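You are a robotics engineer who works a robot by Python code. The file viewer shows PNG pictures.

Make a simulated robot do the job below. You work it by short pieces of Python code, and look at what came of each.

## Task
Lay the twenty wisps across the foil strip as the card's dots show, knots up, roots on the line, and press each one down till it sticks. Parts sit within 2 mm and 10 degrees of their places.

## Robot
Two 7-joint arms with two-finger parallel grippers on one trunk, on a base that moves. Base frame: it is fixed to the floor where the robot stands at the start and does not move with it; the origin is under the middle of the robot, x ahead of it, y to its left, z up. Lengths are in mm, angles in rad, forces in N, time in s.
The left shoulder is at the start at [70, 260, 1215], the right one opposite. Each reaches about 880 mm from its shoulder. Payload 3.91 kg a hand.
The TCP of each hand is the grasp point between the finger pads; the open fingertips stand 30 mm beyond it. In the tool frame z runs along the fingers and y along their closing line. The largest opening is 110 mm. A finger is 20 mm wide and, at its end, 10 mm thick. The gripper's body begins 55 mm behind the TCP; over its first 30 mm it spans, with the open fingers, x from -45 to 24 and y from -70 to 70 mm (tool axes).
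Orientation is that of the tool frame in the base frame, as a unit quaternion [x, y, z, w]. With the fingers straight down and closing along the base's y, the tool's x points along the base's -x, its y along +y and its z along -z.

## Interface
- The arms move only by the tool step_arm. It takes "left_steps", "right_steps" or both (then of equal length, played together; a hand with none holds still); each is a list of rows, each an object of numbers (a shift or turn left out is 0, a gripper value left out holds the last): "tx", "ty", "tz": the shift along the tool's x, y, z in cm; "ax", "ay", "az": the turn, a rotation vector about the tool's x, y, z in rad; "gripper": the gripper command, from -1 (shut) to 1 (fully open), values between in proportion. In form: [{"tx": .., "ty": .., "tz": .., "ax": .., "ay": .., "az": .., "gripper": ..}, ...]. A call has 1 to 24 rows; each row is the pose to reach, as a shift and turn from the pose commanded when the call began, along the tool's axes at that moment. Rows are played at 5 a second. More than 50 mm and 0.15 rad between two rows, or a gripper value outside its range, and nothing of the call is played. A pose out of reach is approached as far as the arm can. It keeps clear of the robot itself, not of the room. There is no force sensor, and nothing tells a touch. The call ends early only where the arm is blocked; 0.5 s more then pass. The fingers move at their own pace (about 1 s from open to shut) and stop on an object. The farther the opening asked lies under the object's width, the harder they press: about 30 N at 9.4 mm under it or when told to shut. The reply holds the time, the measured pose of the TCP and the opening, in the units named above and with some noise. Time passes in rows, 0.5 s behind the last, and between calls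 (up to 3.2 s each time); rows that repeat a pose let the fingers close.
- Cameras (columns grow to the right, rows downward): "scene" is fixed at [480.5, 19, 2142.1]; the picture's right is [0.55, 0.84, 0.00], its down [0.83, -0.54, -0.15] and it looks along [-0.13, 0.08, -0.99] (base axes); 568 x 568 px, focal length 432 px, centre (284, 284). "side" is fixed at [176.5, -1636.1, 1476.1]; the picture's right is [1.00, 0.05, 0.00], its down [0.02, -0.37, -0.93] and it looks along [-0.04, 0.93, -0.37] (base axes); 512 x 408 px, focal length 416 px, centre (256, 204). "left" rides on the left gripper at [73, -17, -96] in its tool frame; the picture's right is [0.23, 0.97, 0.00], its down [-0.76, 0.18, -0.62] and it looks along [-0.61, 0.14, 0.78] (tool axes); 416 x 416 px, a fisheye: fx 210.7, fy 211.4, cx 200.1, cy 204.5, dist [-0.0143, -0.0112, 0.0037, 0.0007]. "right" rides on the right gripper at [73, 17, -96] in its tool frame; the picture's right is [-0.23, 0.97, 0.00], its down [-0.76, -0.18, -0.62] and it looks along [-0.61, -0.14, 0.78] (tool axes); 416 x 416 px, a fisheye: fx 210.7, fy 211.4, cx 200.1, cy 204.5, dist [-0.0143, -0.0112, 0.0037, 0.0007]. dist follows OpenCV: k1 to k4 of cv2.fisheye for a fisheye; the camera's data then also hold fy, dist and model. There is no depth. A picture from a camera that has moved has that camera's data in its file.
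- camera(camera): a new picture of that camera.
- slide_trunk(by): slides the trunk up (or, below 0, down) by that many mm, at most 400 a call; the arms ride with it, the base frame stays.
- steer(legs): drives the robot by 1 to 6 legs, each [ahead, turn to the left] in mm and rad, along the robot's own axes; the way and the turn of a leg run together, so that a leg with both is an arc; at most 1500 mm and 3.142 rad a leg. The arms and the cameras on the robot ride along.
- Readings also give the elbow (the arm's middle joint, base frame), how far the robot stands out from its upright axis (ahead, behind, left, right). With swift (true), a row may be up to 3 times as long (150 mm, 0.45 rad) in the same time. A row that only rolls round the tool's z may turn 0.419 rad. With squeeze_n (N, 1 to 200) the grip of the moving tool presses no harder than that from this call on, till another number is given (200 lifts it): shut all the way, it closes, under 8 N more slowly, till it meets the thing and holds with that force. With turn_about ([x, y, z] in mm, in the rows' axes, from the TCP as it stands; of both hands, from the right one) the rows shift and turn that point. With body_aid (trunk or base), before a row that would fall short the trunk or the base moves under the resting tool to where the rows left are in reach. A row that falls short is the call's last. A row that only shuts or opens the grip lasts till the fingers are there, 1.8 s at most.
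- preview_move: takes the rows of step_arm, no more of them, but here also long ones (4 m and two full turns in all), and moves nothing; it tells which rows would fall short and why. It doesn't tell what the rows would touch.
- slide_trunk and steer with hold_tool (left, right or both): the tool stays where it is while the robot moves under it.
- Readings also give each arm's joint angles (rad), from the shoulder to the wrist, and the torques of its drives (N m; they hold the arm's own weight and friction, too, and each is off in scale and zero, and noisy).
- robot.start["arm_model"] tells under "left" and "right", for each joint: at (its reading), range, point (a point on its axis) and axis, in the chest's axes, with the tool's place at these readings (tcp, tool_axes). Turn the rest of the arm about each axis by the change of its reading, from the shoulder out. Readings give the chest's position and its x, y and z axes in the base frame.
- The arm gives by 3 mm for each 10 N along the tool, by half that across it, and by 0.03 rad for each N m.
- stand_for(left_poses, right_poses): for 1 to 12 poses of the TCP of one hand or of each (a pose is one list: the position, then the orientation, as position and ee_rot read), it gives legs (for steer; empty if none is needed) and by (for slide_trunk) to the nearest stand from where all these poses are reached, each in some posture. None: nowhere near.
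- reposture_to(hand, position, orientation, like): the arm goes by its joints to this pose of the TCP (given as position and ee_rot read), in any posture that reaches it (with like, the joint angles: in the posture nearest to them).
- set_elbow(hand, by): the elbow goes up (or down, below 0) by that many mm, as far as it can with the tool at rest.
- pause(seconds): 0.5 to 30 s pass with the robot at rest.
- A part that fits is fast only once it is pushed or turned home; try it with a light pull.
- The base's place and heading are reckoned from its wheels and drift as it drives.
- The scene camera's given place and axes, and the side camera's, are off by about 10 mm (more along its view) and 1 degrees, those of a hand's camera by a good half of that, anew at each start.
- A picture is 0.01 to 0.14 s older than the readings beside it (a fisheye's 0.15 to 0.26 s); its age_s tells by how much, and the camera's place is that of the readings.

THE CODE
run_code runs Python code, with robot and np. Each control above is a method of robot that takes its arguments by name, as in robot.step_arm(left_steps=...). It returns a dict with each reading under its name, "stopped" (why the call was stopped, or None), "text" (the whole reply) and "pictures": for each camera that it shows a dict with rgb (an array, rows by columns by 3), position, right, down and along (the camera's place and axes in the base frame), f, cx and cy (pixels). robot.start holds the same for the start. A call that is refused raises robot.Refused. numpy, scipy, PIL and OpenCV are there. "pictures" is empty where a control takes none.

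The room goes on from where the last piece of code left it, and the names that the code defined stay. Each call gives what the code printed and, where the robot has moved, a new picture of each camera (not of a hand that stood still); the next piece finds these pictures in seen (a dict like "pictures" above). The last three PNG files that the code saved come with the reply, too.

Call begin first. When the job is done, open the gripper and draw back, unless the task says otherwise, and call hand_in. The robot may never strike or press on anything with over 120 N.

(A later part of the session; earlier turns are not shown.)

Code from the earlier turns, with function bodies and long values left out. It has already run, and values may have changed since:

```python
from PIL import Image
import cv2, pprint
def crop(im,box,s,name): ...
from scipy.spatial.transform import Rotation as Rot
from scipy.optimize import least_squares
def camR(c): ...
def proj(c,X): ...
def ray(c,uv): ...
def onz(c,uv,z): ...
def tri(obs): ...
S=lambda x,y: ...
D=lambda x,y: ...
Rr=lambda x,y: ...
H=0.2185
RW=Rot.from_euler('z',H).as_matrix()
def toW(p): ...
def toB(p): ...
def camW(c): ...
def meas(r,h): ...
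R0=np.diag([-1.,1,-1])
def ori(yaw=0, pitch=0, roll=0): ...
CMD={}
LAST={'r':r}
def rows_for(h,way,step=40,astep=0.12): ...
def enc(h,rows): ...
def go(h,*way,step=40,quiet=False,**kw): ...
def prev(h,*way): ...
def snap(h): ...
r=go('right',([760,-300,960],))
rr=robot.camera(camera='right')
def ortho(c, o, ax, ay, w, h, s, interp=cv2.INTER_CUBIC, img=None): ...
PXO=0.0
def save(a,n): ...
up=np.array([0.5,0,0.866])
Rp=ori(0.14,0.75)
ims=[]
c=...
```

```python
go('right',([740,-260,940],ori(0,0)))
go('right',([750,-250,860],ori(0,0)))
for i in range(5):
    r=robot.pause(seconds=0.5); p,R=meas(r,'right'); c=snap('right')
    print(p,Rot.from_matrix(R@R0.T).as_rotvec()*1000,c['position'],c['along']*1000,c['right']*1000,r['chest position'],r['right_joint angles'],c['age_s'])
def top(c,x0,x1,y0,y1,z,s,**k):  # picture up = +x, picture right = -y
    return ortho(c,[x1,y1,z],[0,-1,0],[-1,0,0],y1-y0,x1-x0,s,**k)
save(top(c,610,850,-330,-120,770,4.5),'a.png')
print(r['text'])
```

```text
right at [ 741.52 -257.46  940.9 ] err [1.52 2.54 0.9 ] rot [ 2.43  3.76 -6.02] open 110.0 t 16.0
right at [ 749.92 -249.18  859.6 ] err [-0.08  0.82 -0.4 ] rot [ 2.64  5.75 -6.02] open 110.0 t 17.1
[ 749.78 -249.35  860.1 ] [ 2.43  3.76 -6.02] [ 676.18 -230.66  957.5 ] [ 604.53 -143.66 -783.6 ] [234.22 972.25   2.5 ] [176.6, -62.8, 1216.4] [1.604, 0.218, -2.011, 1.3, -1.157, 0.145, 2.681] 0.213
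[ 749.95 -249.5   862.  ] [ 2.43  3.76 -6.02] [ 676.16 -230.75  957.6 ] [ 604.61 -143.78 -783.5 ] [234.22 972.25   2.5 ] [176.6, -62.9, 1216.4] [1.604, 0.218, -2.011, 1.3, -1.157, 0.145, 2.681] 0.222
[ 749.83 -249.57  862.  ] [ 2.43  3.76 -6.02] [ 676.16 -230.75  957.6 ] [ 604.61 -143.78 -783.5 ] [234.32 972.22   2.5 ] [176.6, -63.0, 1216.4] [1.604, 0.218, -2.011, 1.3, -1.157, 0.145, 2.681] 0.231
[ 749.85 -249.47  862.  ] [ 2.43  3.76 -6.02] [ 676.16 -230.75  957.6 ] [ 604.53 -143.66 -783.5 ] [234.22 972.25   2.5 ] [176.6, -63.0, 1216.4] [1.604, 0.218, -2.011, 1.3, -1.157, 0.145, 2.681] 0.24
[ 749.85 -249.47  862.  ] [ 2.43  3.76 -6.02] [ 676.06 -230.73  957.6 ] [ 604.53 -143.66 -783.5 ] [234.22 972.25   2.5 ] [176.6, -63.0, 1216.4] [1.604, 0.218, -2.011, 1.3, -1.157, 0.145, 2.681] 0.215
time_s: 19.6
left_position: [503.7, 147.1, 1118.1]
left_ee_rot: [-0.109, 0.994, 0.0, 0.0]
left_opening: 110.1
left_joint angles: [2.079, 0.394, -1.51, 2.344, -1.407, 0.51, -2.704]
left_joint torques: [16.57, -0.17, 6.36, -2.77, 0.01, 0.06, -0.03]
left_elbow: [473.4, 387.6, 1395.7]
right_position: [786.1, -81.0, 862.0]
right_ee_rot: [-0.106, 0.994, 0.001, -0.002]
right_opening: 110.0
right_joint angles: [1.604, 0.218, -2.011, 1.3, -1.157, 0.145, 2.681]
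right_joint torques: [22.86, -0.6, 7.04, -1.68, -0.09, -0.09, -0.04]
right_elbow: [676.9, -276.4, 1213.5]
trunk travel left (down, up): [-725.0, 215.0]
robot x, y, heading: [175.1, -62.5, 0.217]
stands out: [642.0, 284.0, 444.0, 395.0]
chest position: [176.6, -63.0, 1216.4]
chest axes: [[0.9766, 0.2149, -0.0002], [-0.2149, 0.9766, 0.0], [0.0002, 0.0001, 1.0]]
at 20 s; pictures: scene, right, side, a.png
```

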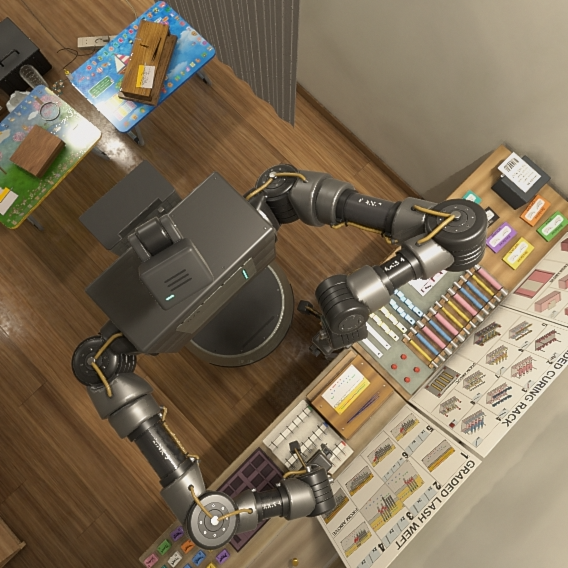

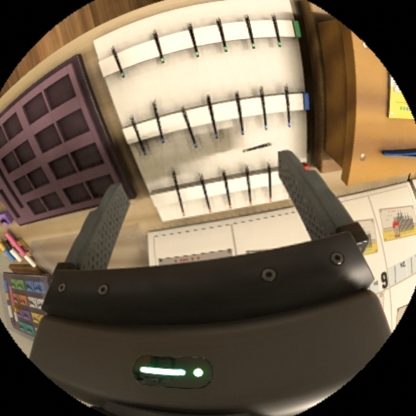

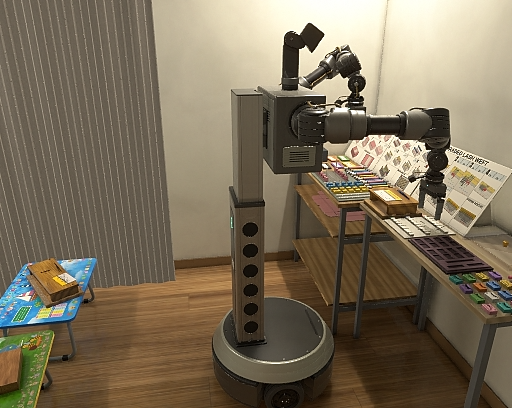

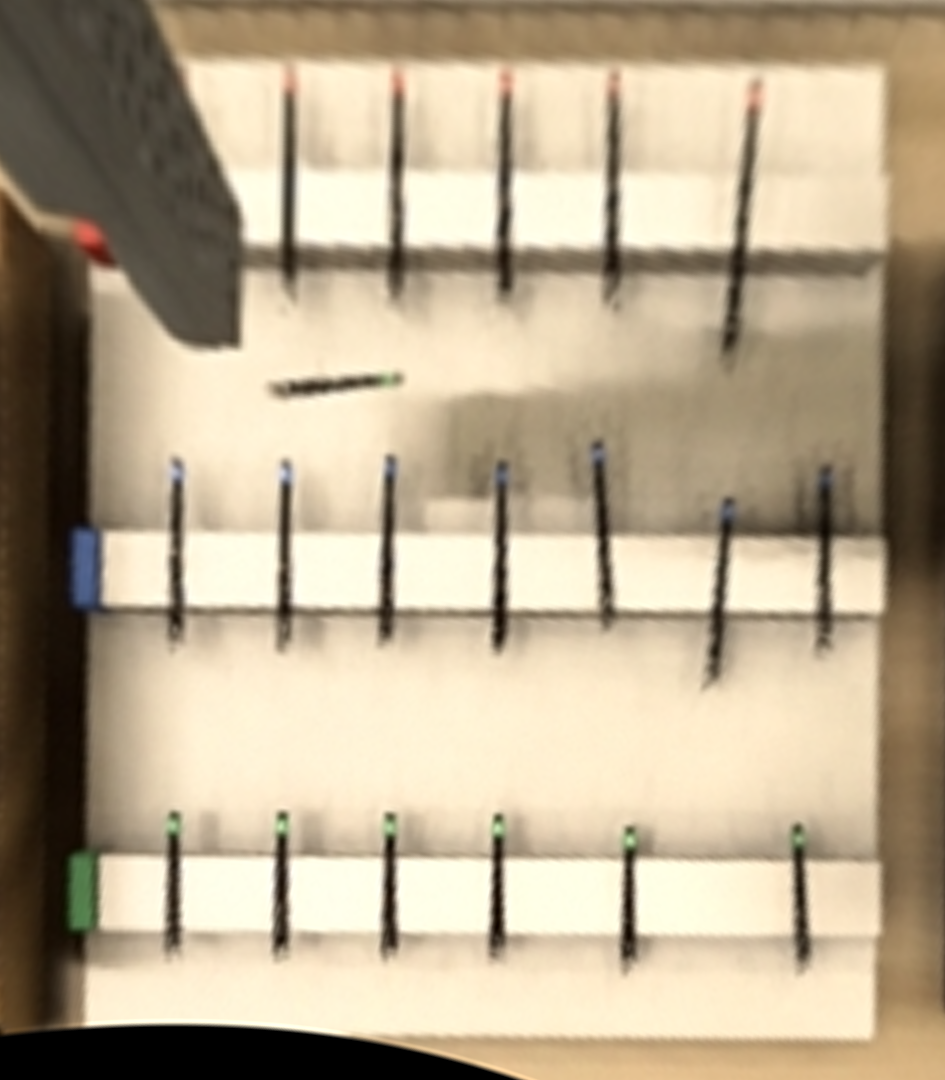

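```python
VIEWS=[]
def look(h,p,R,wait=1.0,tag='',g=None):
    go(h,(p,R,g),quiet=True)
    r=robot.pause(seconds=wait); c=snap(h); pm,Rm=meas(r,h)
    c['pm']=pm;c['Rm']=Rm;c['r']={k:v for k,v in r.items() if k!='pictures'};c['h']=h;c['tag']=tag;c['cmd']=(np.array(p,float),R)
    VIEWS.append(c); print(len(VIEWS)-1,tag,pm-p,Rot.from_matrix(Rm@R.T).as_rotvec()*1000,r['chest position'],r['robot x, y, heading'])
    return c
go('right',([750,-250,930],))
go('right',([750,-50,930],))
c=look('right',[735,-50,890],ori(0,0),tag='card')
save(top(c,630,740,-105,55,830,7),'a.png')
```

```text
right at [ 751.89 -247.67  930.2 ] err [1.89 2.33 0.2 ] rot [ 2.21  1.77 -6.02] open 110.0 t 20.5
right at [748.88 -49.   929.3 ] err [-1.12  1.   -0.7 ] rot [ 0.44  3.98 -6.02] open 110.0 t 22.1
0 card [-2.45 -0.59 -1.7 ] [ 2.43  3.76 -6.02] [176.5, -62.6, 1218.4] [175.1, -62.5, 0.217]
at 24 s; pictures: scene, right, side, a.png
```

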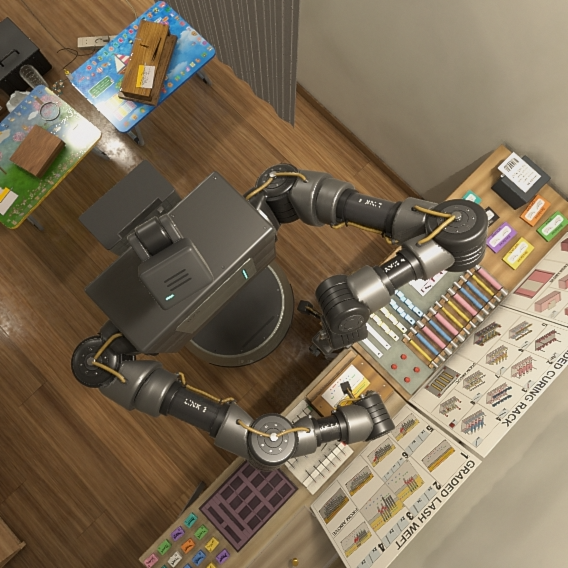

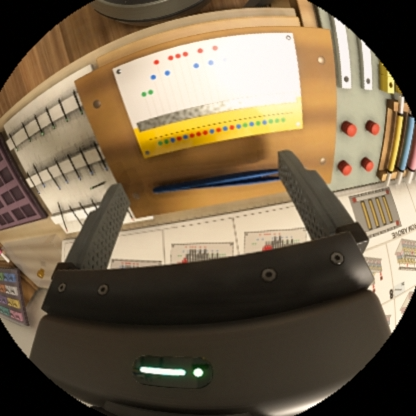

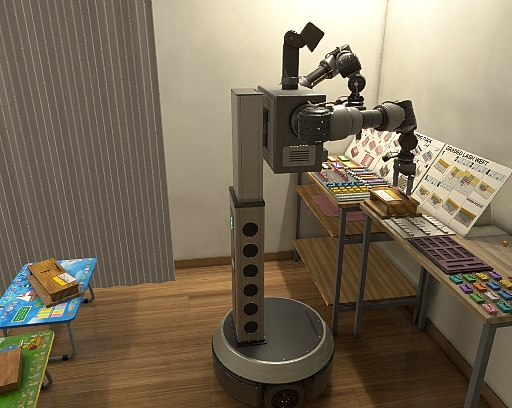

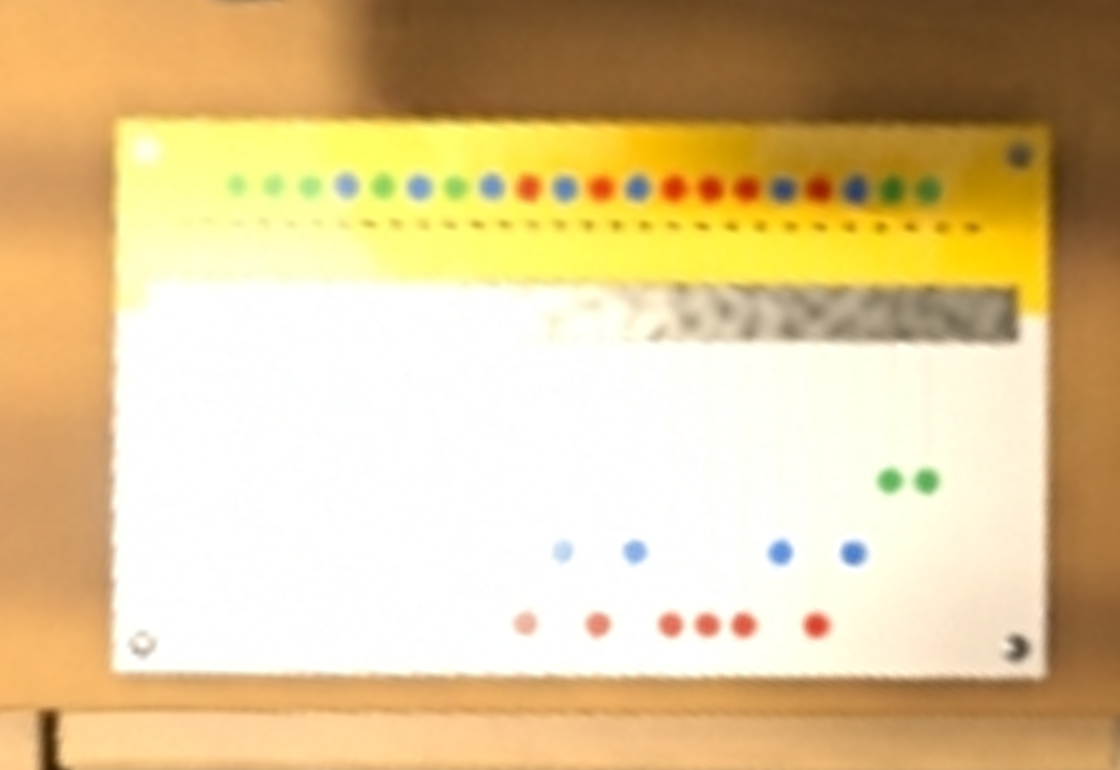

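```python
poses=[([720,-20,895],(0,0,0)),([700,-60,895],(0,0,0)),([690,-30,900],(0,-0.3,0)),([750,-30,890],(0,0.3,0)),([720,0,900],(0.5,0,0)),([720,30,900],(0.9,0,0)),
([720,-70,900],(-0.4,0,0)),([720,-20,915],(0,0,0.3)),([720,-50,915],(0,0,-0.3)),([740,-30,960],(0,0,0)),([700,-30,940],(0.3,-0.2,0.15)),([760,-30,900],(0.15,0.15,0))]
for p,o in poses:
    look('right',p,ori(*o),tag='card')
def sheet(ims,nc):
    h,w=ims[0].shape[:2]; nr=-(-len(ims)//nc); A=np.zeros((nr*h,nc*w,3),np.uint8)
    for i,a in enumerate(ims): A[i//nc*h:i//nc*h+h,i%nc*w:i%nc*w+w]=np.clip(a,0,255)
    return A
save(sheet([top(c,635,735,-100,50,830,2.6) for c in VIEWS[1:]],3),'a.png')
```

```text
1 card [-1.85  3.74 -0.9 ] [ 2.43  3.76 -6.02] [176.5, -61.5, 1217.7] [175.1, -62.5, 0.217]
2 card [-0.08  2.72 -0.2 ] [ 2.43  3.76 -6.02] [178.1, -61.7, 1216.1] [175.1, -62.5, 0.217]
3 card [ 0.65 -1.25  0.5 ] [ -1.42 -31.42  -3.89] [177.4, -62.4, 1211.5] [175.1, -62.5, 0.217]
4 card [ 2.25 -0.59  1.6 ] [  0.8  -31.39  -5.11] [177.3, -62.4, 1209.0] [175.1, -62.5, 0.217]
5 card [ 0.17 -2.57  1.2 ] [  1.67 -26.03  -0.96] [177.4, -62.3, 1209.0] [175.1, -62.5, 0.217]
6 card [  0.36 -29.85   2.4 ] [   7.51  -27.19 -334.44] [177.4, -62.3, 1209.1] [175.1, -62.5, 0.217]
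7 card [-15.34  18.84  -1.1 ] [ -2.12 -32.97 215.48] [177.3, -62.0, 1202.4] [175.1, -62.5, 0.217]
8 card [-27.29  16.05  -1.1 ] [ -1.12 -28.45 213.26] [177.0, -61.9, 1204.6] [175.1, -62.5, 0.217]
9 card [-24.42  20.21  -0.5 ] [107.37 -19.37 217.37] [177.4, -61.7, 1201.3] [175.1, -62.5, 0.217]
10 card [-27.38  20.2    3.2 ] [107.39 -13.8  217.32] [177.5, -61.8, 1199.6] [175.1, -62.5, 0.217]
11 card [-25.93  12.67   0.6 ] [108.11 -23.6  213.52] [177.5, -61.7, 1199.6] [175.1, -62.5, 0.217]
12 card [-28.46  31.15   3.4 ] [108.87 -22.51 214.16] [177.8, -61.4, 1203.3] [175.1, -62.5, 0.217]
at 51 s; pictures: scene, right, side, a.png
```

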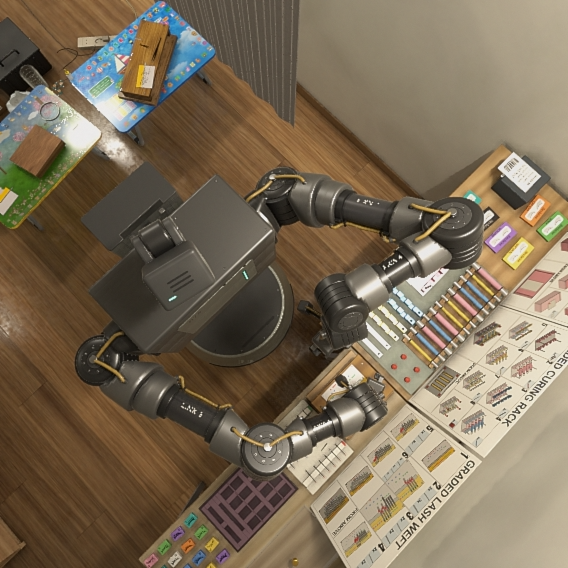

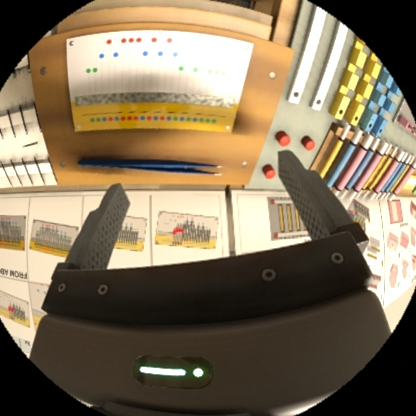

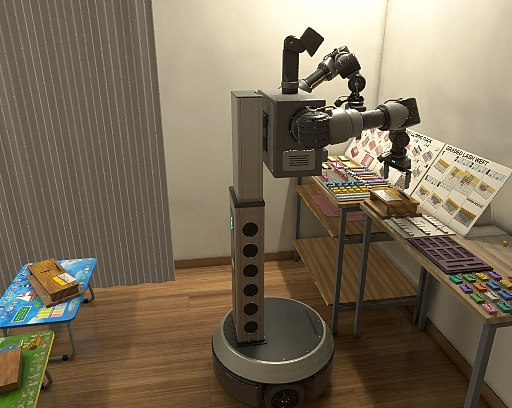

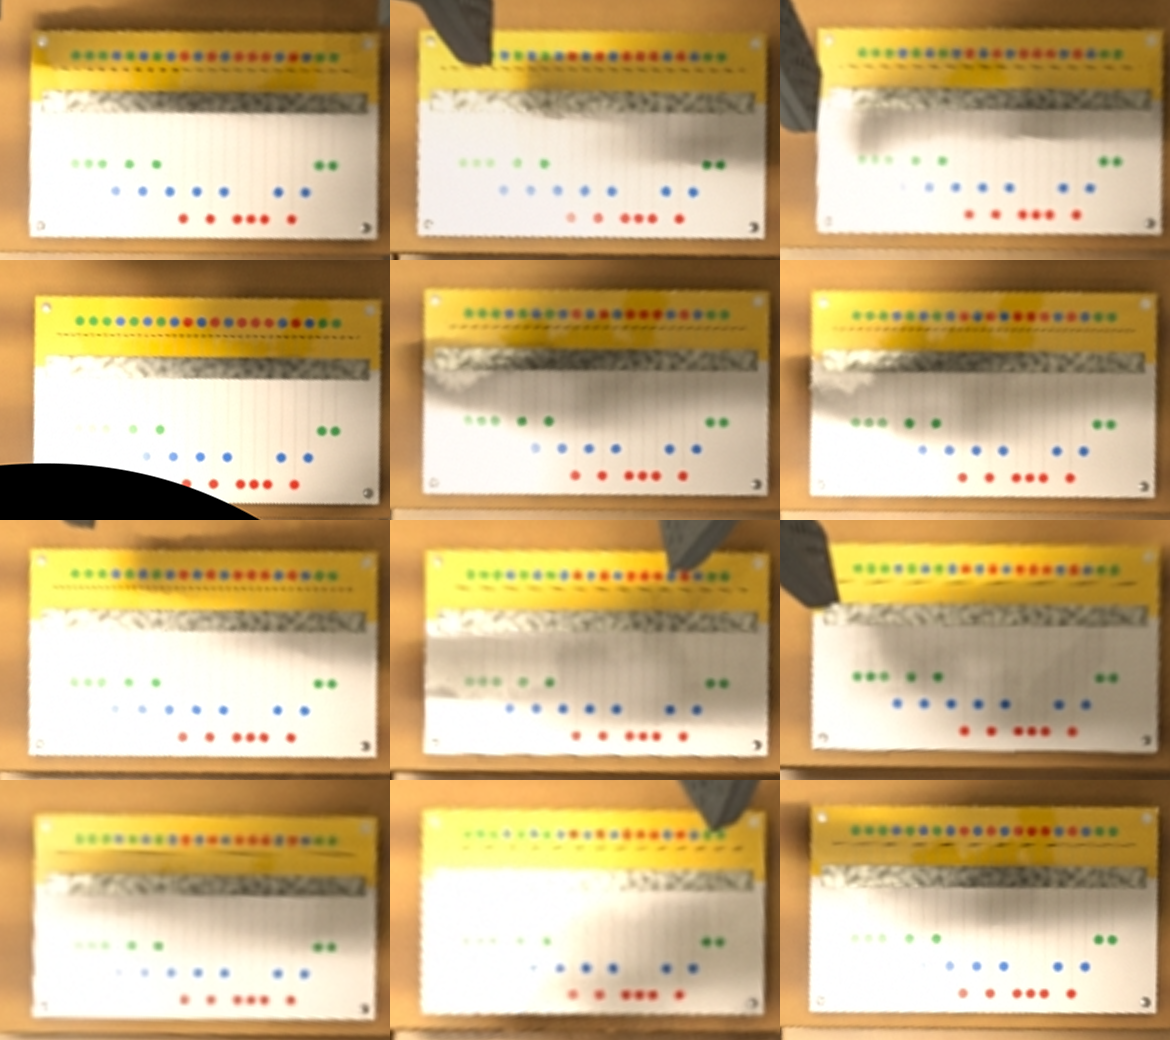

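```python
print(LAST['r']['text'])
for i,c in enumerate(VIEWS): print(i,c['r']['right_joint angles'],c['r']['right_elbow'])
def sync(h):
    r=robot.pause(seconds=0.5); p,R=meas(r,h); CMD[h]=[p,R,CMD[h][2]]; return r
sync('right')
prev('right',([720,-20,900],ori(0,0)),([720,-20,900],ori(0.9,0)))
prev('right',([720,-20,900],ori(0,0)),([720,-20,900],ori(-0.9,0)))
prev('right',([720,-20,900],ori(0,0)),([720,-20,900],ori(0,-0.4)))
prev('right',([720,-20,900],ori(0,0)),([760,-190,900],ori(0,0)),([760,-190,800],ori(-1.5,0)))
```

```text
time_s: 50.4
left_position: [503.6, 147.7, 1118.2]
left_ee_rot: [-0.109, 0.994, 0.0, 0.0]
left_opening: 110.1
left_joint angles: [2.103, 0.398, -1.496, 2.327, -1.415, 0.548, -2.719]
left_joint torques: [16.72, -0.59, 6.67, -3.25, 0.08, 0.06, -0.06]
left_elbow: [468.5, 387.6, 1387.8]
right_position: [713.4, 159.9, 903.2]
right_ee_rot: [-0.282, 0.953, 0.076, 0.081]
right_opening: 110.0
right_joint angles: [1.665, -0.227, -1.946, 1.126, -1.058, 0.133, 2.623]
right_joint torques: [21.35, 2.41, 6.73, -2.38, 0.42, -0.22, 0.09]
right_elbow: [629.3, -113.6, 1226.9]
right joints allow a turn about the tool's z of: [0.698, -6.109]
trunk travel left (down, up): [-713.0, 227.0]
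robot x, y, heading: [175.1, -62.5, 0.217]
stands out: [610.0, 284.0, 445.0, 328.0]
chest position: [177.5, -61.4, 1203.7]
chest axes: [[0.9766, 0.2149, 0.0001], [-0.2149, 0.9766, -0.0002], [-0.0001, 0.0002, 1.0]]
0 [1.597, -0.276, -1.99, 0.883, -1.248, 0.286, 2.775] [620.0, -100.0, 1213.5]
1 [1.595, -0.356, -1.977, 0.829, -1.271, 0.295, 2.798] [604.7, -75.1, 1216.1]
2 [1.609, -0.185, -1.89, 1.138, -1.285, 0.171, 2.916] [638.2, -127.7, 1222.2]
3 [1.689, -0.405, -2.29, 0.824, -1.112, 0.84, 2.871] [596.0, -62.0, 1231.5]
4 [1.611, -0.241, -1.927, 1.122, -1.192, -0.134, 2.962] [628.6, -104.4, 1211.3]
5 [1.642, -0.403, -2.026, 0.806, -1.246, 0.351, 2.328] [596.3, -60.2, 1218.5]
6 [1.616, -0.414, -1.965, 0.754, -1.297, 0.298, 2.21] [591.6, -55.6, 1212.0]
7 [1.55, -0.18, -1.689, 1.087, -1.449, 0.003, 3.023] [640.3, -123.7, 1192.2]
8 [1.566, -0.094, -1.702, 1.223, -1.168, 0.145, 2.7] [651.5, -156.8, 1198.2]
9 [1.684, -0.41, -1.963, 0.927, -1.445, 0.229, 2.676] [590.0, -56.2, 1230.4]
10 [1.772, -0.244, -1.871, 1.073, -1.244, 0.358, 2.712] [620.8, -104.8, 1262.0]
11 [1.724, -0.222, -1.902, 1.072, -1.23, 0.567, 2.4] [625.2, -115.9, 1243.8]
12 [1.667, -0.225, -1.944, 1.126, -1.058, 0.133, 2.623] [629.5, -114.2, 1224.5]
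every row is in reach
right hand would fall short: row 4, 5 (row 4: joint 5, 7 at its end (1 is at the shoulder); short by 2.0 mm and 0.209 rad; another posture of the arm reaches the last pose; with body_aid the robot looks for a place from which the rows are in reach)
right hand would fall short: row 3 (row 3: joint 2 at its end (1 is at the shoulder); short by 1.0 mm and 0.314 rad; the last pose is in reach with the trunk moved by -150.0 mm; with body_aid the robot looks for a place from which the rows are in reach)
right hand would fall short: row 6, 7, 8 (row 6: joint 5, 7 at its end (1 is at the shoulder); short by 15.0 mm and 0.244 rad; another posture of the arm reaches the last pose; with body_aid the robot looks for a place from which the rows are in reach)
at 52 s; pictures: scene, side
```

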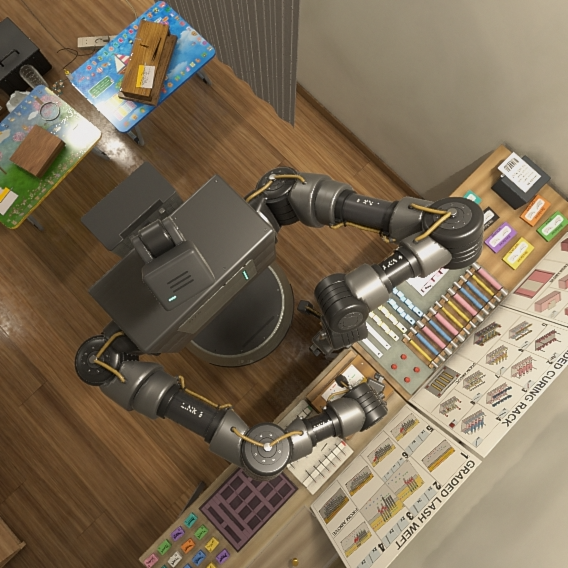

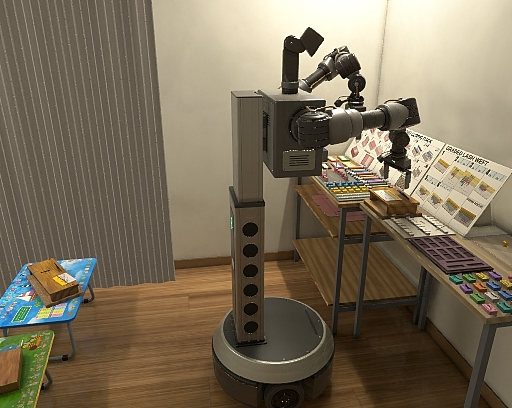

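```python
for c in VIEWS:
    print(c['Rm'].T@(c['position']-c['pm']), (camR(c)@c['Rm'])[2]*1000,(camR(c)@c['Rm'])[0]*1000)
SEQ='GGGBGBGBRBRBRRRBRBGG'
from scipy import ndimage as ndi
def blobs(c,x0,x1,y0,y1,z,s=4):
    a=top(c,x0,x1,y0,y1,z,s).astype(float)+1
    out={}
    rr,gg,bb=a[...,0],a[...,1],a[...,2]
    sc={'R':(rr-gg)/(rr+gg),'G':(gg-rr)/(rr+gg)-np.maximum(0,(bb-gg)/(bb+gg))*1.5,'B':(bb-rr)/(rr+bb)}
    for k,m in sc.items():
        m=ndi.gaussian_filter(m,0.5*s)-ndi.gaussian_filter(m,2.5*s)
        mx=(m==ndi.maximum_filter(m,int(3*s)))&(m>0.03)
        pts=[]
        for i,j in zip(*np.nonzero(mx)):
            n=int(2.4*s)
            if i<n or j<n or i+n>=m.shape[0] or j+n>=m.shape[1]: continue
            w=np.maximum(m[i-n:i+n+1,j-n:j+n+1]-0.4*m[i,j],0); ci,cj=ndi.center_of_mass(w)
            pts.append((x1-(i-n+ci+.5)/s,y1-(j-n+cj+.5)/s,m[i,j]))
        out[k]=np.array(pts).reshape(-1,3)
    return out
b=blobs(VIEWS[1],635,735,-100,50,830)
for k in b: print(k); print(b[k])
```

```text
[-606.22 -143.67  782.23] [-227.06  973.93    2.88]
[ 73.22  17.02 -96.78] [-606.48 -139.3   782.77] [-226.13  974.05   -1.88]
[ 72.68  17.74 -96.5 ] [-606.61 -141.61  782.27] [-228.59  973.59   -1.07]
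[ 70.7   17.71 -96.91] [-609.13 -144.75  779.79] [-227.61  973.79    3.06]
[ 74.81  18.57 -95.9 ] [-608.35 -143.14  780.72] [-226.76  973.98    1.86]
[ 73.11  19.14 -96.68] [-607.26 -140.55  781.94] [-224.57  974.42    0.73]
[ 71.26  16.85 -96.36] [-606.56 -140.61  782.5 ] [-225.17  974.36    0.55]
R
[[724.77  24.79   0.03]
 [724.44  15.48   0.03]
 [724.5   -2.1    0.03]
 [724.58  -6.27   0.04]
 [724.41 -12.16   0.03]
 [724.21 -18.35   0.04]
 [717.28  17.8    0.03]
 [717.29  13.     0.03]
 [717.1   -2.92   0.03]
 [717.06  -8.37   0.03]
 [716.66 -76.04   0.03]
 [714.91 -97.16   0.03]
 [713.32 -21.01   0.2 ]
 [713.22 -31.45   0.2 ]
 [713.15 -41.78   0.17]
 [713.13 -47.09   0.15]
 [713.04 -52.39   0.16]
 [712.88 -62.83   0.23]
 [711.57 -97.16   0.03]
 [709.83  18.13   0.05]
 [709.6   12.91   0.04]
 [709.23  -2.89   0.04]
 [709.26  -8.16   0.04]
 [709.11 -12.69   0.04]
 [708.61 -71.27   0.03]
 [706.88 -97.24   0.03]
 [697.68  39.8    0.03]
 [696.27 -97.08   0.03]
 [693.65  39.99   0.03]
 [689.04  40.03   0.03]
 [688.75 -97.57   0.03]
 [685.16 -97.36   0.04]
 [682.7   39.95   0.04]
 [678.84  40.12   0.04]
 [678.65 -97.47   0.03]
 [675.64  40.26   0.04]
 [674.93 -97.38   0.04]
 [674.68 -75.53   0.03]
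 [671.62 -97.31   0.04]
 [667.79 -75.44   0.03]
 [667.89  40.1    0.03]
 [666.12 -97.25   0.04]
 [660.49 -97.09   0.04]
 [659.89  40.15   0.03]
 [653.2   40.53   0.03]
 [652.73 -97.1    0.05]
 [650.88 -20.5    0.31]
 [650.78 -30.91   0.36]
 [650.67 -41.3    0.35]
 [650.69 -46.56   0.33]
 [650.6  -51.81   0.36]
 [650.56 -62.2    0.36]
 [649.07 -97.09   0.04]
 [646.79 -96.96   0.04]
 [641.97  34.76   0.03]
 [641.97  31.53   0.04]
 [641.84  21.91   0.04]
 [641.86  16.33   0.04]
 [641.89  11.09   0.04]
 [641.85   8.59   0.04]
 [641.8   19.69   0.04]
 [641.82   3.42   0.04]
 [641.8    0.09   0.04]
 [641.79  -3.13   0.04]
 [641.68  -7.41   0.04]
 [641.67 -12.08   0.04]
 [641.72 -18.58   0.04]
 [641.74 -21.32   0.04]
 [641.78 -25.68   0.04]
 [641.68 -33.25   0.05]
 [641.67 -16.38   0.04]
 [641.59 -38.82   0.04]
 [641.62 -42.86   0.04]
 [641.36 -50.47   0.04]
 [641.4  -52.78   0.04]
 [641.34 -57.16   0.04]
 [641.3  -61.19   0.04]
 [641.27 -64.42   0.04]
 [641.3  -69.91   0.04]
 [641.29 -89.19   0.04]
 [641.15 -72.86   0.04]
 [641.18 -78.34   0.04]
 [641.13 -83.29   0.04]]
G
[[719.01  33.77   0.06]
 [718.33 -91.8    0.05]
 [716.74 -44.8    0.04]
 [716.71 -49.69   0.04]
 [713.72  20.79   0.13]
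 [713.67  15.57   0.13]
 [713.59  10.3    0.14]
 [713.45  -5.38   0.06]
 [713.53   5.17   0.06]
 [713.46  -0.17   0.17]
 [713.33 -10.62   0.17]
 [713.3  -26.21   0.11]
 [713.32 -16.16   0.09]
 [713.16 -36.65   0.11]
 [712.97 -57.63   0.12]
 [712.74 -67.78   0.09]
 [712.81 -73.15   0.13]
 [712.81 -78.47   0.12]
 [709.66 -44.5    0.04]
 [709.52 -49.33   0.04]
 [706.76  36.26   0.04]
 [701.54  36.37   0.04]
 [694.73  36.5    0.04]
 [692.63 -94.09   0.04]
 [690.96  36.74   0.04]
 [686.62 -94.09   0.03]
 [682.93  36.92   0.04]
 [681.38 -94.11   0.03]
 [675.92  37.2    0.04]
 [673.1  -94.02   0.03]
 [672.08  21.01   0.04]
 [672.1   15.86   0.07]
 [671.95  10.55   0.09]
 [671.8    0.17   0.14]
 [671.66  37.09   0.04]
 [671.73 -10.22   0.18]
 [671.28 -72.77   0.18]
 [671.24 -78.09   0.18]
 [669.55 -94.     0.03]
 [668.98  37.     0.04]
 [663.15  37.01   0.04]
 [662.35 -93.92   0.03]
 [657.83 -93.97   0.04]
 [656.89  37.28   0.04]
 [654.07 -63.22   0.03]
 [653.2  -32.97   0.04]
 [653.34 -53.77   0.04]
 [652.62 -28.11   0.04]
 [653.36 -43.97   0.08]
 [653.3  -49.12   0.08]
 [652.68 -65.28   0.03]
 [652.27 -17.68   0.03]
 [650.85  37.47   0.04]
 [650.26 -27.35   0.04]
 [650.34 -55.85   0.04]
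 [650.36 -57.71   0.04]
 [650.13 -93.87   0.04]
 [649.49 -34.4    0.04]
 [647.77 -43.97   0.08]
 [647.69 -48.99   0.08]
 [646.73 -20.38   0.04]
 [646.51 -30.53   0.05]
 [645.52  36.77   0.06]
 [645.17  28.7    0.04]
 [645.05  20.25   0.04]
 [645.07  15.96   0.04]
 [645.06  24.19   0.04]
 [645.03  18.39   0.04]
 [644.97  10.65   0.04]
 [645.01   7.93   0.04]
 [644.96   3.57   0.04]
 [644.89  -0.12   0.04]
 [644.91  -3.14   0.04]
 [644.92  -5.86   0.04]
 [644.96  -8.6    0.04]
 [644.92 -11.93   0.04]
 [645.02 -14.77   0.04]
 [645.25 -17.62   0.04]
 [645.37 -20.41   0.05]
 [645.22 -25.68   0.04]
 [645.37 -30.87   0.05]
 [645.21 -32.9    0.05]
 [645.39 -40.34   0.05]
 [645.45 -42.44   0.05]
 [645.45 -45.11   0.05]
 [645.05 -62.82   0.04]
 [644.75 -93.32   0.05]
 [644.43 -70.34   0.04]
 [644.23 -78.17   0.04]
 [644.18 -83.63   0.04]]
B
[[727.51 -97.58   0.12]
 [726.56  12.76   0.04]
 [726.59   8.3    0.04]
 [726.44 -18.67   0.05]
 [726.46 -22.55   0.03]
 [726.03 -31.64   0.03]
 [726.19 -42.19   0.03]
 [726.15 -53.13   0.03]
 [726.31 -26.93   0.03]
 [726.32 -73.12   0.04]
 [726.17 -80.62   0.05]
 [725.96 -85.02   0.04]
 [722.37  28.49   0.03]
 [722.53  23.     0.08]
 [722.2    3.62   0.08]
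 [722.29   1.4    0.06]
 [722.14  18.93   0.04]
 [721.92  13.15   0.04]
 [721.94   8.38   0.04]
 [722.02  -6.62   0.06]
 [722.17 -12.54   0.08]
 [721.96 -36.63   0.05]
 [721.96  -1.99   0.03]
 [721.8  -18.2    0.04]
 [721.87 -33.45   0.07]
 [721.8  -44.28   0.05]
 [721.79 -50.84   0.07]
 [721.67 -23.34   0.05]
 [721.52 -28.83   0.03]
 [721.69 -39.21   0.04]
 [721.33 -56.56   0.04]
 [721.29 -63.46   0.05]
 [721.23 -67.68   0.04]
 [721.38 -73.71   0.06]
 [721.2  -84.14   0.05]
 [721.14 -79.93   0.05]
 [718.73  33.63   0.29]
 [718.07 -91.56   0.22]
 [714.56 -44.7    0.03]
 [714.51 -49.71   0.03]
 [713.72  20.8    0.15]
 [713.67  15.61   0.14]
 [713.61  10.5    0.12]
 [713.54   5.09   0.4 ]
 [713.55   0.12   0.12]
 [713.6  -11.24   0.14]
 [713.38  -5.35   0.5 ]
 [713.27 -15.82   0.51]
 [713.3  -26.24   0.43]
 [713.2   40.36   0.07]
 [713.21 -36.66   0.4 ]
 [713.   -57.67   0.4 ]
 [712.85 -67.9    0.42]
 [712.81 -77.84   0.09]
 [712.85  29.55   0.04]
 [711.38 -45.08   0.03]
 [710.75 -94.55   0.05]
 [710.23 -47.3    0.03]
 [706.9   26.2    0.06]
 [706.39  36.78   0.04]
 [706.19   0.87   0.05]
 [705.99 -21.41   0.06]
 [706.08 -51.87   0.05]
 [706.   -73.96   0.04]
 [704.97 -94.6    0.06]
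 [698.55  29.53   0.11]
 [698.1   17.5    0.1 ]
 [698.22  10.86   0.09]
 [698.13   5.03   0.11]
 [698.09  20.99   0.09]
 [698.    -1.86   0.13]
 [697.94  -9.31   0.14]
 [697.89 -13.57   0.14]
 [697.83 -30.67   0.1 ]
 [698.05 -62.66   0.13]
 [697.89 -67.54   0.13]
 [697.68 -24.82   0.1 ]
 [697.6  -39.48   0.1 ]
 [697.71 -57.72   0.11]
 [697.72 -75.18   0.09]
 [697.46 -45.47   0.1 ]
 [697.55 -50.77   0.1 ]
 [697.55 -55.13   0.12]
 [697.48 -83.46   0.1 ]
 [697.12 -87.95   0.13]
 [696.01  31.68   0.05]
 [693.93  36.56   0.13]
 [692.78 -94.07   0.14]
 [686.9   36.69   0.09]
 [683.15  36.85   0.09]
 [681.6  -94.26   0.09]
 [676.66  37.09   0.09]
 [672.57 -94.12   0.09]
 [669.44  36.96   0.07]
 [666.08 -94.04   0.09]
 [662.9   36.98   0.08]
 [661.55   5.45   0.11]
 [661.44  -4.95   0.2 ]
 [661.28 -15.39   0.27]
 [661.25 -25.77   0.3 ]
 [661.16 -36.2    0.31]
 [661.02 -57.09   0.34]
 [661.15 -93.99   0.09]
 [660.92 -67.5    0.32]
 [656.6   37.2    0.08]
 [656.37 -94.03   0.09]
 [653.41 -64.25   0.03]
 [653.11 -32.98   0.05]
 [653.   -54.09   0.04]
 [652.51 -28.13   0.05]
 [653.33 -43.98   0.09]
 [653.27 -49.17   0.09]
 [650.14  37.35   0.09]
 [647.64 -43.92   0.1 ]
 [647.44 -49.01   0.09]
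 [645.56  36.76   0.14]
 [645.26  28.94   0.09]
 [645.17  23.88   0.09]
 [645.15  18.63   0.09]
 [645.2   15.88   0.09]
 [645.07   8.16   0.09]
 [645.05  10.63   0.1 ]
 [644.99  -0.12   0.1 ]
 [645.    -5.86   0.1 ]
 [645.01  -8.64   0.1 ]
 [644.97 -11.38   0.1 ]
 [644.98 -14.42   0.1 ]
 [645.06 -17.     0.1 ]
 [645.16 -19.93   0.1 ]
 [645.1  -30.64   0.1 ]
 [644.86 -33.54   0.1 ]
 [644.94 -45.61   0.11]
 [644.67 -93.44   0.14]
 [644.63 -55.02   0.1 ]
 [644.57 -63.32   0.1 ]
 [644.29 -70.91   0.1 ]
 [644.2  -77.67   0.1 ]
 [644.16 -80.35   0.1 ]
 [644.15 -83.91   0.1 ]]
at 52 s; pictures: none, as the robot has not moved
```

```python
PITCH=5.2
TIPX={'G':-8,'B':-10,'R':-12}
DOTS=[(k,np.array([0,-(i-9.5)*PITCH,0])) for i,k in enumerate(SEQ)]+[(k,np.array([TIPX[k]*PITCH,-(i-9.5)*PITCH,0])) for i,k in enumerate(SEQ)]
DX=np.array([d[1] for d in DOTS])
def Rz(a): return Rot.from_euler('z',a).as_matrix()
CARD=dict(o=np.array([713.25,-28.8,830.]),a=-0.009)
def cardW(X,card=None):
    card=card or CARD; return card['o']+np.asarray(X,float)@Rz(card['a']).T
def ctop(c,x0,x1,y0,y1,z,s,card=None,**k):
    card=card or CARD; R=Rz(card['a'])
    return ortho(c,cardW([x1,y1,z],card),-R[:,1],-R[:,0],y1-y0,x1-x0,s,**k)
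def dotmaps(c,s=4):
    a=ctop(c,-75,15,-65,65,0,s).astype(float)+1
    rr,gg,bb=a[...,0],a[...,1],a[...,2]
    f=lambda m: ndi.gaussian_filter(m,0.6*s)-ndi.gaussian_filter(m,2.2*s)
    return {'R':f((rr-gg)/(rr+gg)),'G':f((gg-rr)/(rr+gg)),'B':f((gg-rr)/(rr+gg)+0.5*(bb-gg)/(bb+gg))}
def finddots(c,search=6,s=4,use=None):
    M=dotmaps(c,s); n=int(search*s); sc=np.zeros((2*n+1,2*n+1))
    idx=[j for j in range(40) if use is None or j in use]
    for j in idx:
        k,X=DOTS[j]; i0=int((15-X[0])*s); j0=int((65-X[1])*s)
        sc+=np.clip(M[k][i0-n:i0+n+1,j0-n:j0+n+1],-.1,.12)
    di,dj=np.array(np.unravel_index(sc.argmax(),sc.shape))-n
    out=[]
    for j in idx:
        k,X=DOTS[j]; i0=int((15-X[0])*s)+di; j0=int((65-X[1])*s)+dj; m=M[k]; q=int(1.5*s)
        w=m[i0-q:i0+q+1,j0-q:j0+q+1]; a,b=np.unravel_index(w.argmax(),w.shape)
        if min(a,b)==0 or max(a,b)==2*q or w.max()<0.035: continue
        i1,j1=i0-q+a,j0-q+b; q=int(2.2*s)
        w=np.maximum(m[i1-q:i1+q+1,j1-q:j1+q+1]-0.5*m[i1,j1],0); ci,cj=ndi.center_of_mass(w)
        Y=cardW([15-(i1-q+ci+.5)/s,65-(j1-q+cj+.5)/s,0])
        out.append((j,proj(c,Y)[0]))
    return out
def movecam(c,dp,dr):  # dp in camera axes (mm), dr rotvec in camera axes
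    d=dict(c); R=camR(c); d['position']=c['position']+dp@R; Rn=Rot.from_rotvec(dr).as_matrix().T@R
    d['right'],d['down'],d['along']=Rn; return d
for c in VIEWS:
    c['dots']=finddots(c); J=[j for j,_ in c['dots']]; U=np.array([u for _,u in c['dots']])
    f=lambda x:(proj(movecam(c,x[:3],x[3:]/1000),cardW(DX[J]))-U).ravel()
    s=least_squares(f,np.zeros(6),loss='soft_l1',f_scale=0.15); c['pnp']=movecam(c,s.x[:3],s.x[3:]/1000)
    print(len(J),s.x,'rms px %.3f'%np.sqrt(np.mean(s.fun**2)))
```

```text
32 [ 0.1   0.54  0.    1.83 -3.67  0.43] rms px 0.070
40 [-0.41 -0.61  0.04 -3.36  2.04  1.63] rms px 0.075
35 [-1.47 -1.22 -0.27 -6.73  3.53  2.09] rms px 0.109
36 [ 1.66 -1.22 -2.26  0.6  -0.1   3.53] rms px 0.059
36 [ 2.05  0.94  1.18 -1.31 -0.87 -1.65] rms px 0.097
39 [ 0.77 -0.44 -1.6  -2.14  1.05  2.44] rms px 0.104
39 [-0.7  -0.48 -1.72 -5.56  2.85  2.78] rms px 0.087
38 [ 0.19 -1.17 -0.39 -4.28 -3.78 -0.21] rms px 0.061
38 [ 0.83 -0.62 -2.54 -3.01  3.95  1.71] rms px 0.072
40 [-0.27 -1.61 -2.46  1.16  2.79  2.57] rms px 0.067
35 [-0.46  2.16 -3.18 -1.68  5.19  3.3 ] rms px 0.100
32 [-1.23  1.18 -3.79  5.65  6.67  7.26] rms px 0.133
35 [-0.16 -1.32 -1.56 -0.26  0.16  4.05] rms px 0.078
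at 52 s; pictures: none, as the robot has not moved
```

```python
AM=robot.start['arm_model']
def fk(h,r):
    m=AM[h]; q=np.array(r[h+'_joint angles'])-np.array(m['at']); R=np.eye(3); t=np.zeros(3)
    for a,p,d in zip(m['axis'],m['point'],q):
        a=np.array(a);a=a/np.linalg.norm(a);p=np.array(p); Rj=Rot.from_rotvec(a*d).as_matrix(); t=t+R@(p-Rj@p); R=R@Rj
    C=np.array(r['chest axes']).T
    return toW(np.array(r['chest position'])+C@(R@np.array(m['tcp'])+t)), RW.T@C@R@np.array(m['tool_axes']).T
def orth(R): return Rot.from_matrix(R).as_matrix()
c0=camW(robot.start['pictures']['right'])
CN={'right':(np.array([73.,17,-96]),orth(np.array([[-0.2270,0.9739,0],[-0.7611,-0.178,-0.6237],[-0.6076,-0.141,0.7817]]))),
    'left':(np.array([73.,-17,-96]),orth(np.array([[0.2270,0.9739,0],[-0.7611,0.178,-0.6237],[-0.6076,0.141,0.7817]])))}
def toolfromcam(c,h,HE=None):
    t,Rc=HE or CN[h]; R=orth(camR(c)).T@Rc; return c['position']-R@t,R
def fit(src,V):
    def f(x):
        t=CN['right'][0]+x[:3]; Rc=Rot.from_rotvec(x[3:6]/1000).as_matrix()@CN['right'][1]; Rk=Rot.from_rotvec(x[9:12]/1000).as_matrix()
        res=[]
        for c in V:
            p,R=src(c); q=c['pnp']; pc=CARD['o']+x[6:9]+Rk@(q['position']-CARD['o'])*(1+x[12]/100)
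            Rt=Rk@orth(camR(q)).T@Rc; pt=pc-Rt@t
            res+=list(pt-p)+list(Rot.from_matrix(Rt@R.T).as_rotvec()*400)
        return np.r_[res,x[:3]/8]
    s=least_squares(f,np.zeros(13)); rs=s.fun[:-3].reshape(-1,6)
    print(s.x,'\n rms',rs.std(0)*[1,1,1,2.5,2.5,2.5]); return s
for n,src in(('reading',lambda c:(c['pm'],c['Rm'])),('camplace',lambda c:toolfromcam(c,'right')),('fk',lambda c:fk('right',c['r']))):
    print(n); s=fit(src,VIEWS)
for c in VIEWS: print(fk('right',c['r'])[0]-c['pm'],toolfromcam(c,'right')[0]-c['pm'])
```

```text
reading
[-1.14  0.25  1.66  3.83 -4.64 -0.95 -0.9   0.73  5.13  2.26 -2.41  2.42 -4.52] 
 rms [0.64 0.71 0.53 1.98 3.62 1.01]
camplace
[ 0.9   1.55  2.49  8.16 -6.11 -0.   -1.95  2.35  4.04  1.84 -7.23  4.45 -4.  ] 
 rms [0.79 0.75 0.61 1.93 3.5  1.61]
fk
[ 0.44  1.07  1.99  4.68 -5.54  0.64 -2.06  1.78  4.55  1.57 -4.59  4.5  -3.96] 
 rms [0.63 0.56 0.35 1.96 3.41 1.35]
[-0.19 -0.32  0.83] [0.91 0.52 0.49]
[-1.71 -0.03 -0.83] [-0.48  0.04  0.13]
[0.77 1.33 0.62] [-0.81  1.37  0.95]
[-0.47  0.3  -0.43] [ 0.26 -0.54 -0.56]
[-1.07 -0.14  0.67] [-2.22 -1.17 -0.76]
[0.56 0.17 0.54] [1.38 0.13 0.26]
[-0.26  1.97 -0.04] [-0.49  2.81 -1.19]
[-0.52  0.09  0.32] [-0.31  0.32  0.63]
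[0.18 0.16 1.09] [0.07 0.58 0.62]
[0.96 1.09 1.45] [2.3  1.01 1.14]
[-1.08  0.81  1.03] [-1.95  0.94  0.12]
[-0.54  1.16  1.7 ] [-0.99  1.74  1.17]
[0.69 0.1  1.37] [1.49 0.44 0.57]
at 52 s; pictures: none, as the robot has not moved
```

```python
print(onz(camW(seen['scene']),[(216,50),(128,133),(101,128),(15,227),(297,125)],250))
def go(h,*way,step=40,quiet=False,tol=(6,0.03),**kw):
    rows=rows_for(h,way,step)
    while rows:
        ch,rows=rows[:24],rows[24:]
        e=enc(h,ch)
        if len(ch)>2 or np.linalg.norm(ch[-1][0]-CMD[h][0])>15:
            t=robot.preview_move(**{h+'_steps':e})['text']
            if 'every row is in reach' not in t: raise RuntimeError('preview: '+t)
        r=robot.step_arm(**{h+'_steps':e},**kw); LAST['r']=r
        CMD[h]=list(ch[-1]); p,R=meas(r,h)
        er=Rot.from_matrix(R@CMD[h][1].T).as_rotvec()
        if r['stopped'] or 'short' in r['text'] or np.linalg.norm(p-CMD[h][0])>tol[0]+3 or np.linalg.norm(er)>tol[1]:
            print('PROBLEM',r['stopped'],p-CMD[h][0],er); CMD[h]=[p,R,ch[-1][2]]; raise RuntimeError(r['text'])
    if not quiet: print(h,'at',p,'err',p-CMD[h][0],'rot',er*1000,'open',r[h+'_opening'],'t',r['time_s'])
    return r
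go('right',([720,-20,960],ori(0.2,0)),([680,-200,1040],ori(0,0)))
```

```text
[[-766.93  714.55  250.  ]
 [-754.56  126.65  250.  ]
 [-863.75   55.17  250.  ]
 [-784.61 -538.08  250.  ]
 [-216.08  708.26  250.  ]]
right at [ 682.28 -199.95 1041.  ] err [2.28 0.05 1.  ] rot [-5.75  2.64  3.92] open 110.0 t 54.4
at 54 s; pictures: scene, right, side
```

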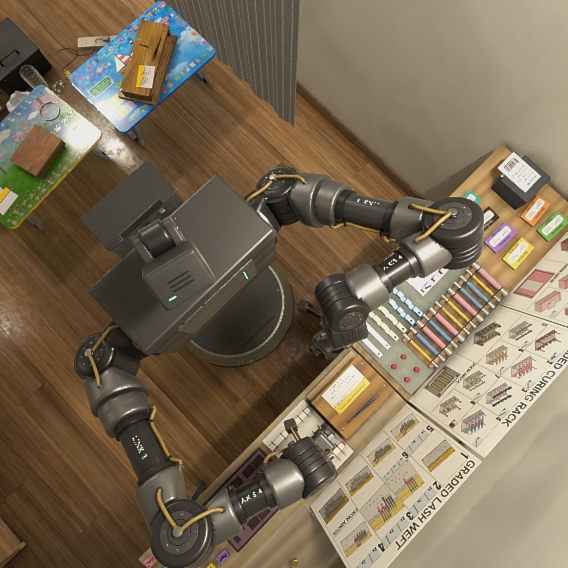

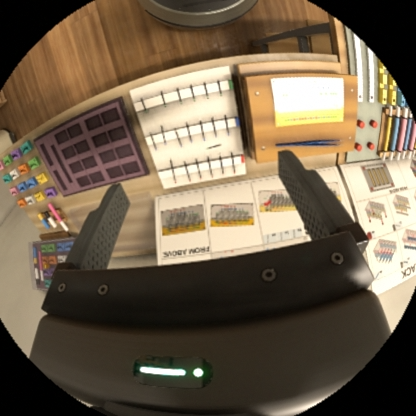

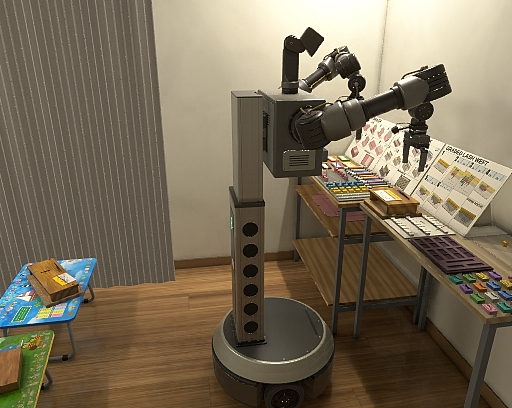

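```python
r=robot.steer(legs=[[-210,0],[0,0.55],[250,0],[0,-0.55]])
print(r['text'])
r=robot.pause(seconds=1)
for h in('left','right'):
    p,R=meas(r,h); CMD[h]=[p,R,1.0]; print(h,p,Rot.from_matrix(R@R0.T).as_rotvec()*1000)
print(toW(r['chest position']))
```

```text
time_s: 60.6
left_position: [476.7, 271.5, 1118.3]
left_ee_rot: [-0.103, 0.995, 0.0, 0.0]
left_opening: 110.1
left_joint angles: [2.105, 0.398, -1.494, 2.325, -1.417, 0.548, -2.721]
left_joint torques: [16.71, -0.06, 6.24, -3.01, 0.13, -0.07, -0.04]
left_elbow: [442.2, 513.4, 1388.9]
right_position: [679.9, 73.5, 1041.5]
right_ee_rot: [-0.105, 0.994, -0.004, -0.001]
right_opening: 110.0
right_joint angles: [1.979, 0.218, -1.861, 1.677, -1.337, 0.377, 3.009]
right_joint torques: [20.67, 0.56, 7.78, -2.88, -0.15, -0.18, -0.03]
right_elbow: [619.3, -155.8, 1343.2]
trunk travel left (down, up): [-713.0, 227.0]
robot x, y, heading: [148.2, 63.7, 0.202]
stands out: [568.0, 284.0, 446.0, 378.0]
chest position: [146.9, 65.5, 1202.2]
chest axes: [[0.9789, 0.2044, -0.0001], [-0.2044, 0.9789, -0.001], [-0.0001, 0.001, 1.0]]
left [ 525.56  161.31 1117.4 ] [  0.    0.  -12.2]
right [ 679.75  -76.16 1041.4 ] [-5.75  2.64 -4.03]
[ 158.45   31.3  1201.6 ]
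at 62 s; pictures: scene, right, left, side
```

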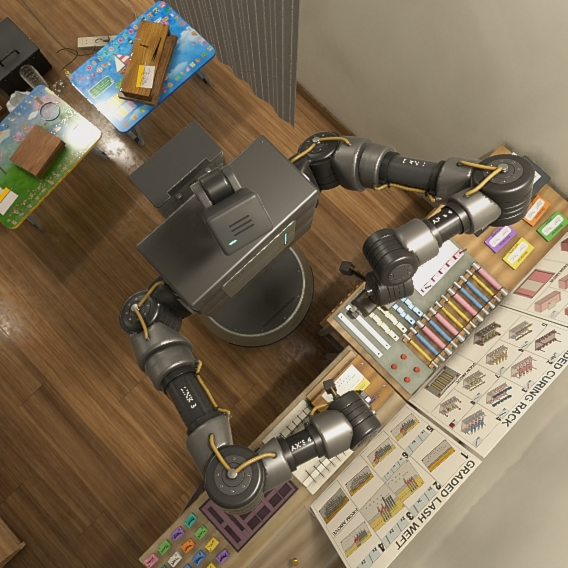

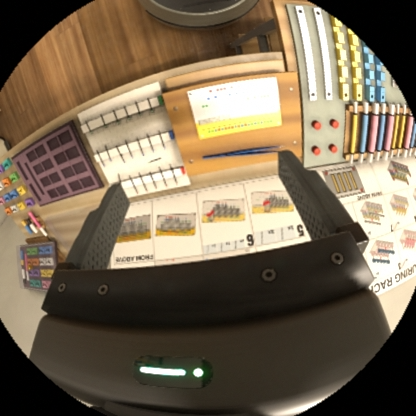

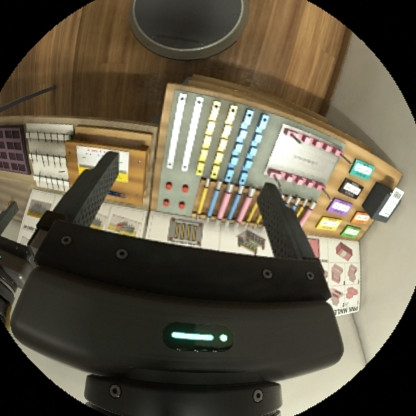

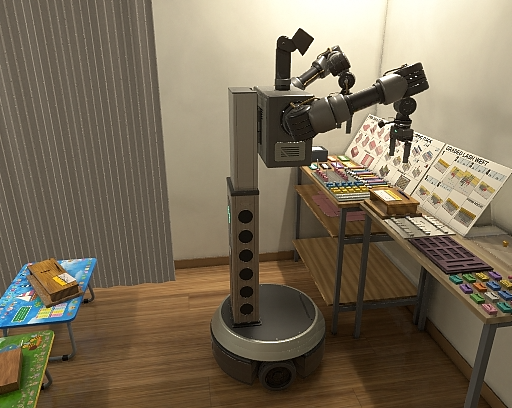

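```python
def fkq(h,q,chest,Cw):
    m=AM[h]; dq=np.array(q)-np.array(m['at']); R=np.eye(3); t=np.zeros(3); el=None
    for i,(a,p,d) in enumerate(zip(m['axis'],m['point'],dq)):
        a=np.array(a);a=a/np.linalg.norm(a);p=np.array(p)
        if i==3: el=chest+Cw@(R@p+t)
        Rj=Rot.from_rotvec(a*d).as_matrix(); t=t+R@(p-Rj@p); R=R@Rj
    return chest+Cw@(R@np.array(m['tcp'])+t), Cw@R@np.array(m['tool_axes']).T, el
chest=toW(r['chest position']); Cw=RW.T@np.array(r['chest axes']).T
def ik(h,p,R,q0,q3,dz=0):
    def f(q):
        a,B,_=fkq(h,q,chest+[0,0,dz],Cw); return np.r_[a-p,Rot.from_matrix(B@R.T).as_rotvec()*300,(q[2]-q3)*300]
    s=least_squares(f,q0); return s.x,np.linalg.norm(s.fun)
q0=r['right_joint angles']
for dz in(0,100,200):
  for q3 in(-1.7,-2.0,-2.3,-2.55):
    print(dz,q3,*[ik('right',np.array(p),R0,q0,q3,dz)[0] for p in([685,-25,865],[650,-290,800],[815,-160,800])])
```

```text
0 -1.7 [ 1.49  0.1  -1.7   1.43 -1.42 -0.06  2.89] [ 1.34  0.75 -1.7   1.7  -1.31 -0.2   2.5 ] [ 1.37  0.06 -1.7   0.49 -1.33  0.03  2.01]
0 -2.0 [ 1.66  0.06 -2.    1.49 -1.15  0.12  3.  ] [ 1.52  0.71 -2.    1.73 -1.12 -0.11  2.56] [ 1.44  0.07 -2.    0.65 -1.19  0.26  2.22]
0 -2.3 [ 1.81 -0.03 -2.3   1.55 -0.84  0.26  3.15] [ 1.67  0.63 -2.3   1.76 -0.9  -0.03  2.64] [ 1.53  0.06 -2.3   0.81 -0.97  0.45  2.46]
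0 -2.55 [ 1.92 -0.15 -2.55  1.58 -0.53  0.34  3.3 ] [ 1.78  0.53 -2.55  1.78 -0.68  0.02  2.72] [ 1.6   0.03 -2.55  0.92 -0.72  0.56  2.69]
100 -1.7 [ 1.28  0.07 -1.7   1.22 -1.33 -0.22  2.71] [ 1.14  0.68 -1.7   1.46 -1.13 -0.29  2.3 ] [ 1.2  -0.04 -1.7   0.2  -1.14  0.02  1.84]
100 -2.0 [ 1.43  0.03 -2.    1.29 -1.12 -0.02  2.85] [ 1.3   0.64 -2.    1.5  -0.96 -0.18  2.41] [ 1.22 -0.06 -2.    0.26 -1.08  0.27  2.03]
100 -2.3 [ 1.57 -0.05 -2.3   1.36 -0.85  0.14  3.02] [ 1.44  0.56 -2.3   1.53 -0.77 -0.08  2.53] [ 1.24 -0.09 -2.3   0.3  -0.95  0.5   2.24]
100 -2.55 [ 1.66 -0.15 -2.55  1.4  -0.59  0.24  3.19] [ 1.53  0.47 -2.55  1.55 -0.57 -0.02  2.65] [ 1.24 -0.11 -2.55  0.31 -0.8   0.68  2.44]
200 -1.7 [ 1.09 -0.01 -1.7   0.89 -1.17 -0.29  2.43] [ 0.97  0.55 -1.7   1.12 -0.94 -0.27  2.08] [ 1.04 -0.04 -1.7   0.19 -0.93 -0.01  1.82]
200 -2.0 [ 1.2  -0.04 -2.    0.96 -1.03 -0.08  2.62] [ 1.09  0.52 -2.    1.16 -0.8  -0.14  2.24] [ 1.06 -0.05 -2.01  0.23 -0.87  0.21  2.04]
200 -2.3 [ 1.31 -0.1  -2.3   1.03 -0.83  0.1   2.83] [ 1.2   0.45 -2.3   1.2  -0.63 -0.03  2.42] [ 1.07 -0.08 -2.31  0.25 -0.76  0.41  2.28]
200 -2.55 [ 1.38 -0.18 -2.55  1.09 -0.63  0.21  3.03] [ 1.28  0.37 -2.55  1.22 -0.46  0.04  2.58] [ 1.07 -0.1  -2.56  0.25 -0.62  0.57  2.51]
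at 62 s; pictures: none, as the robot has not moved
```

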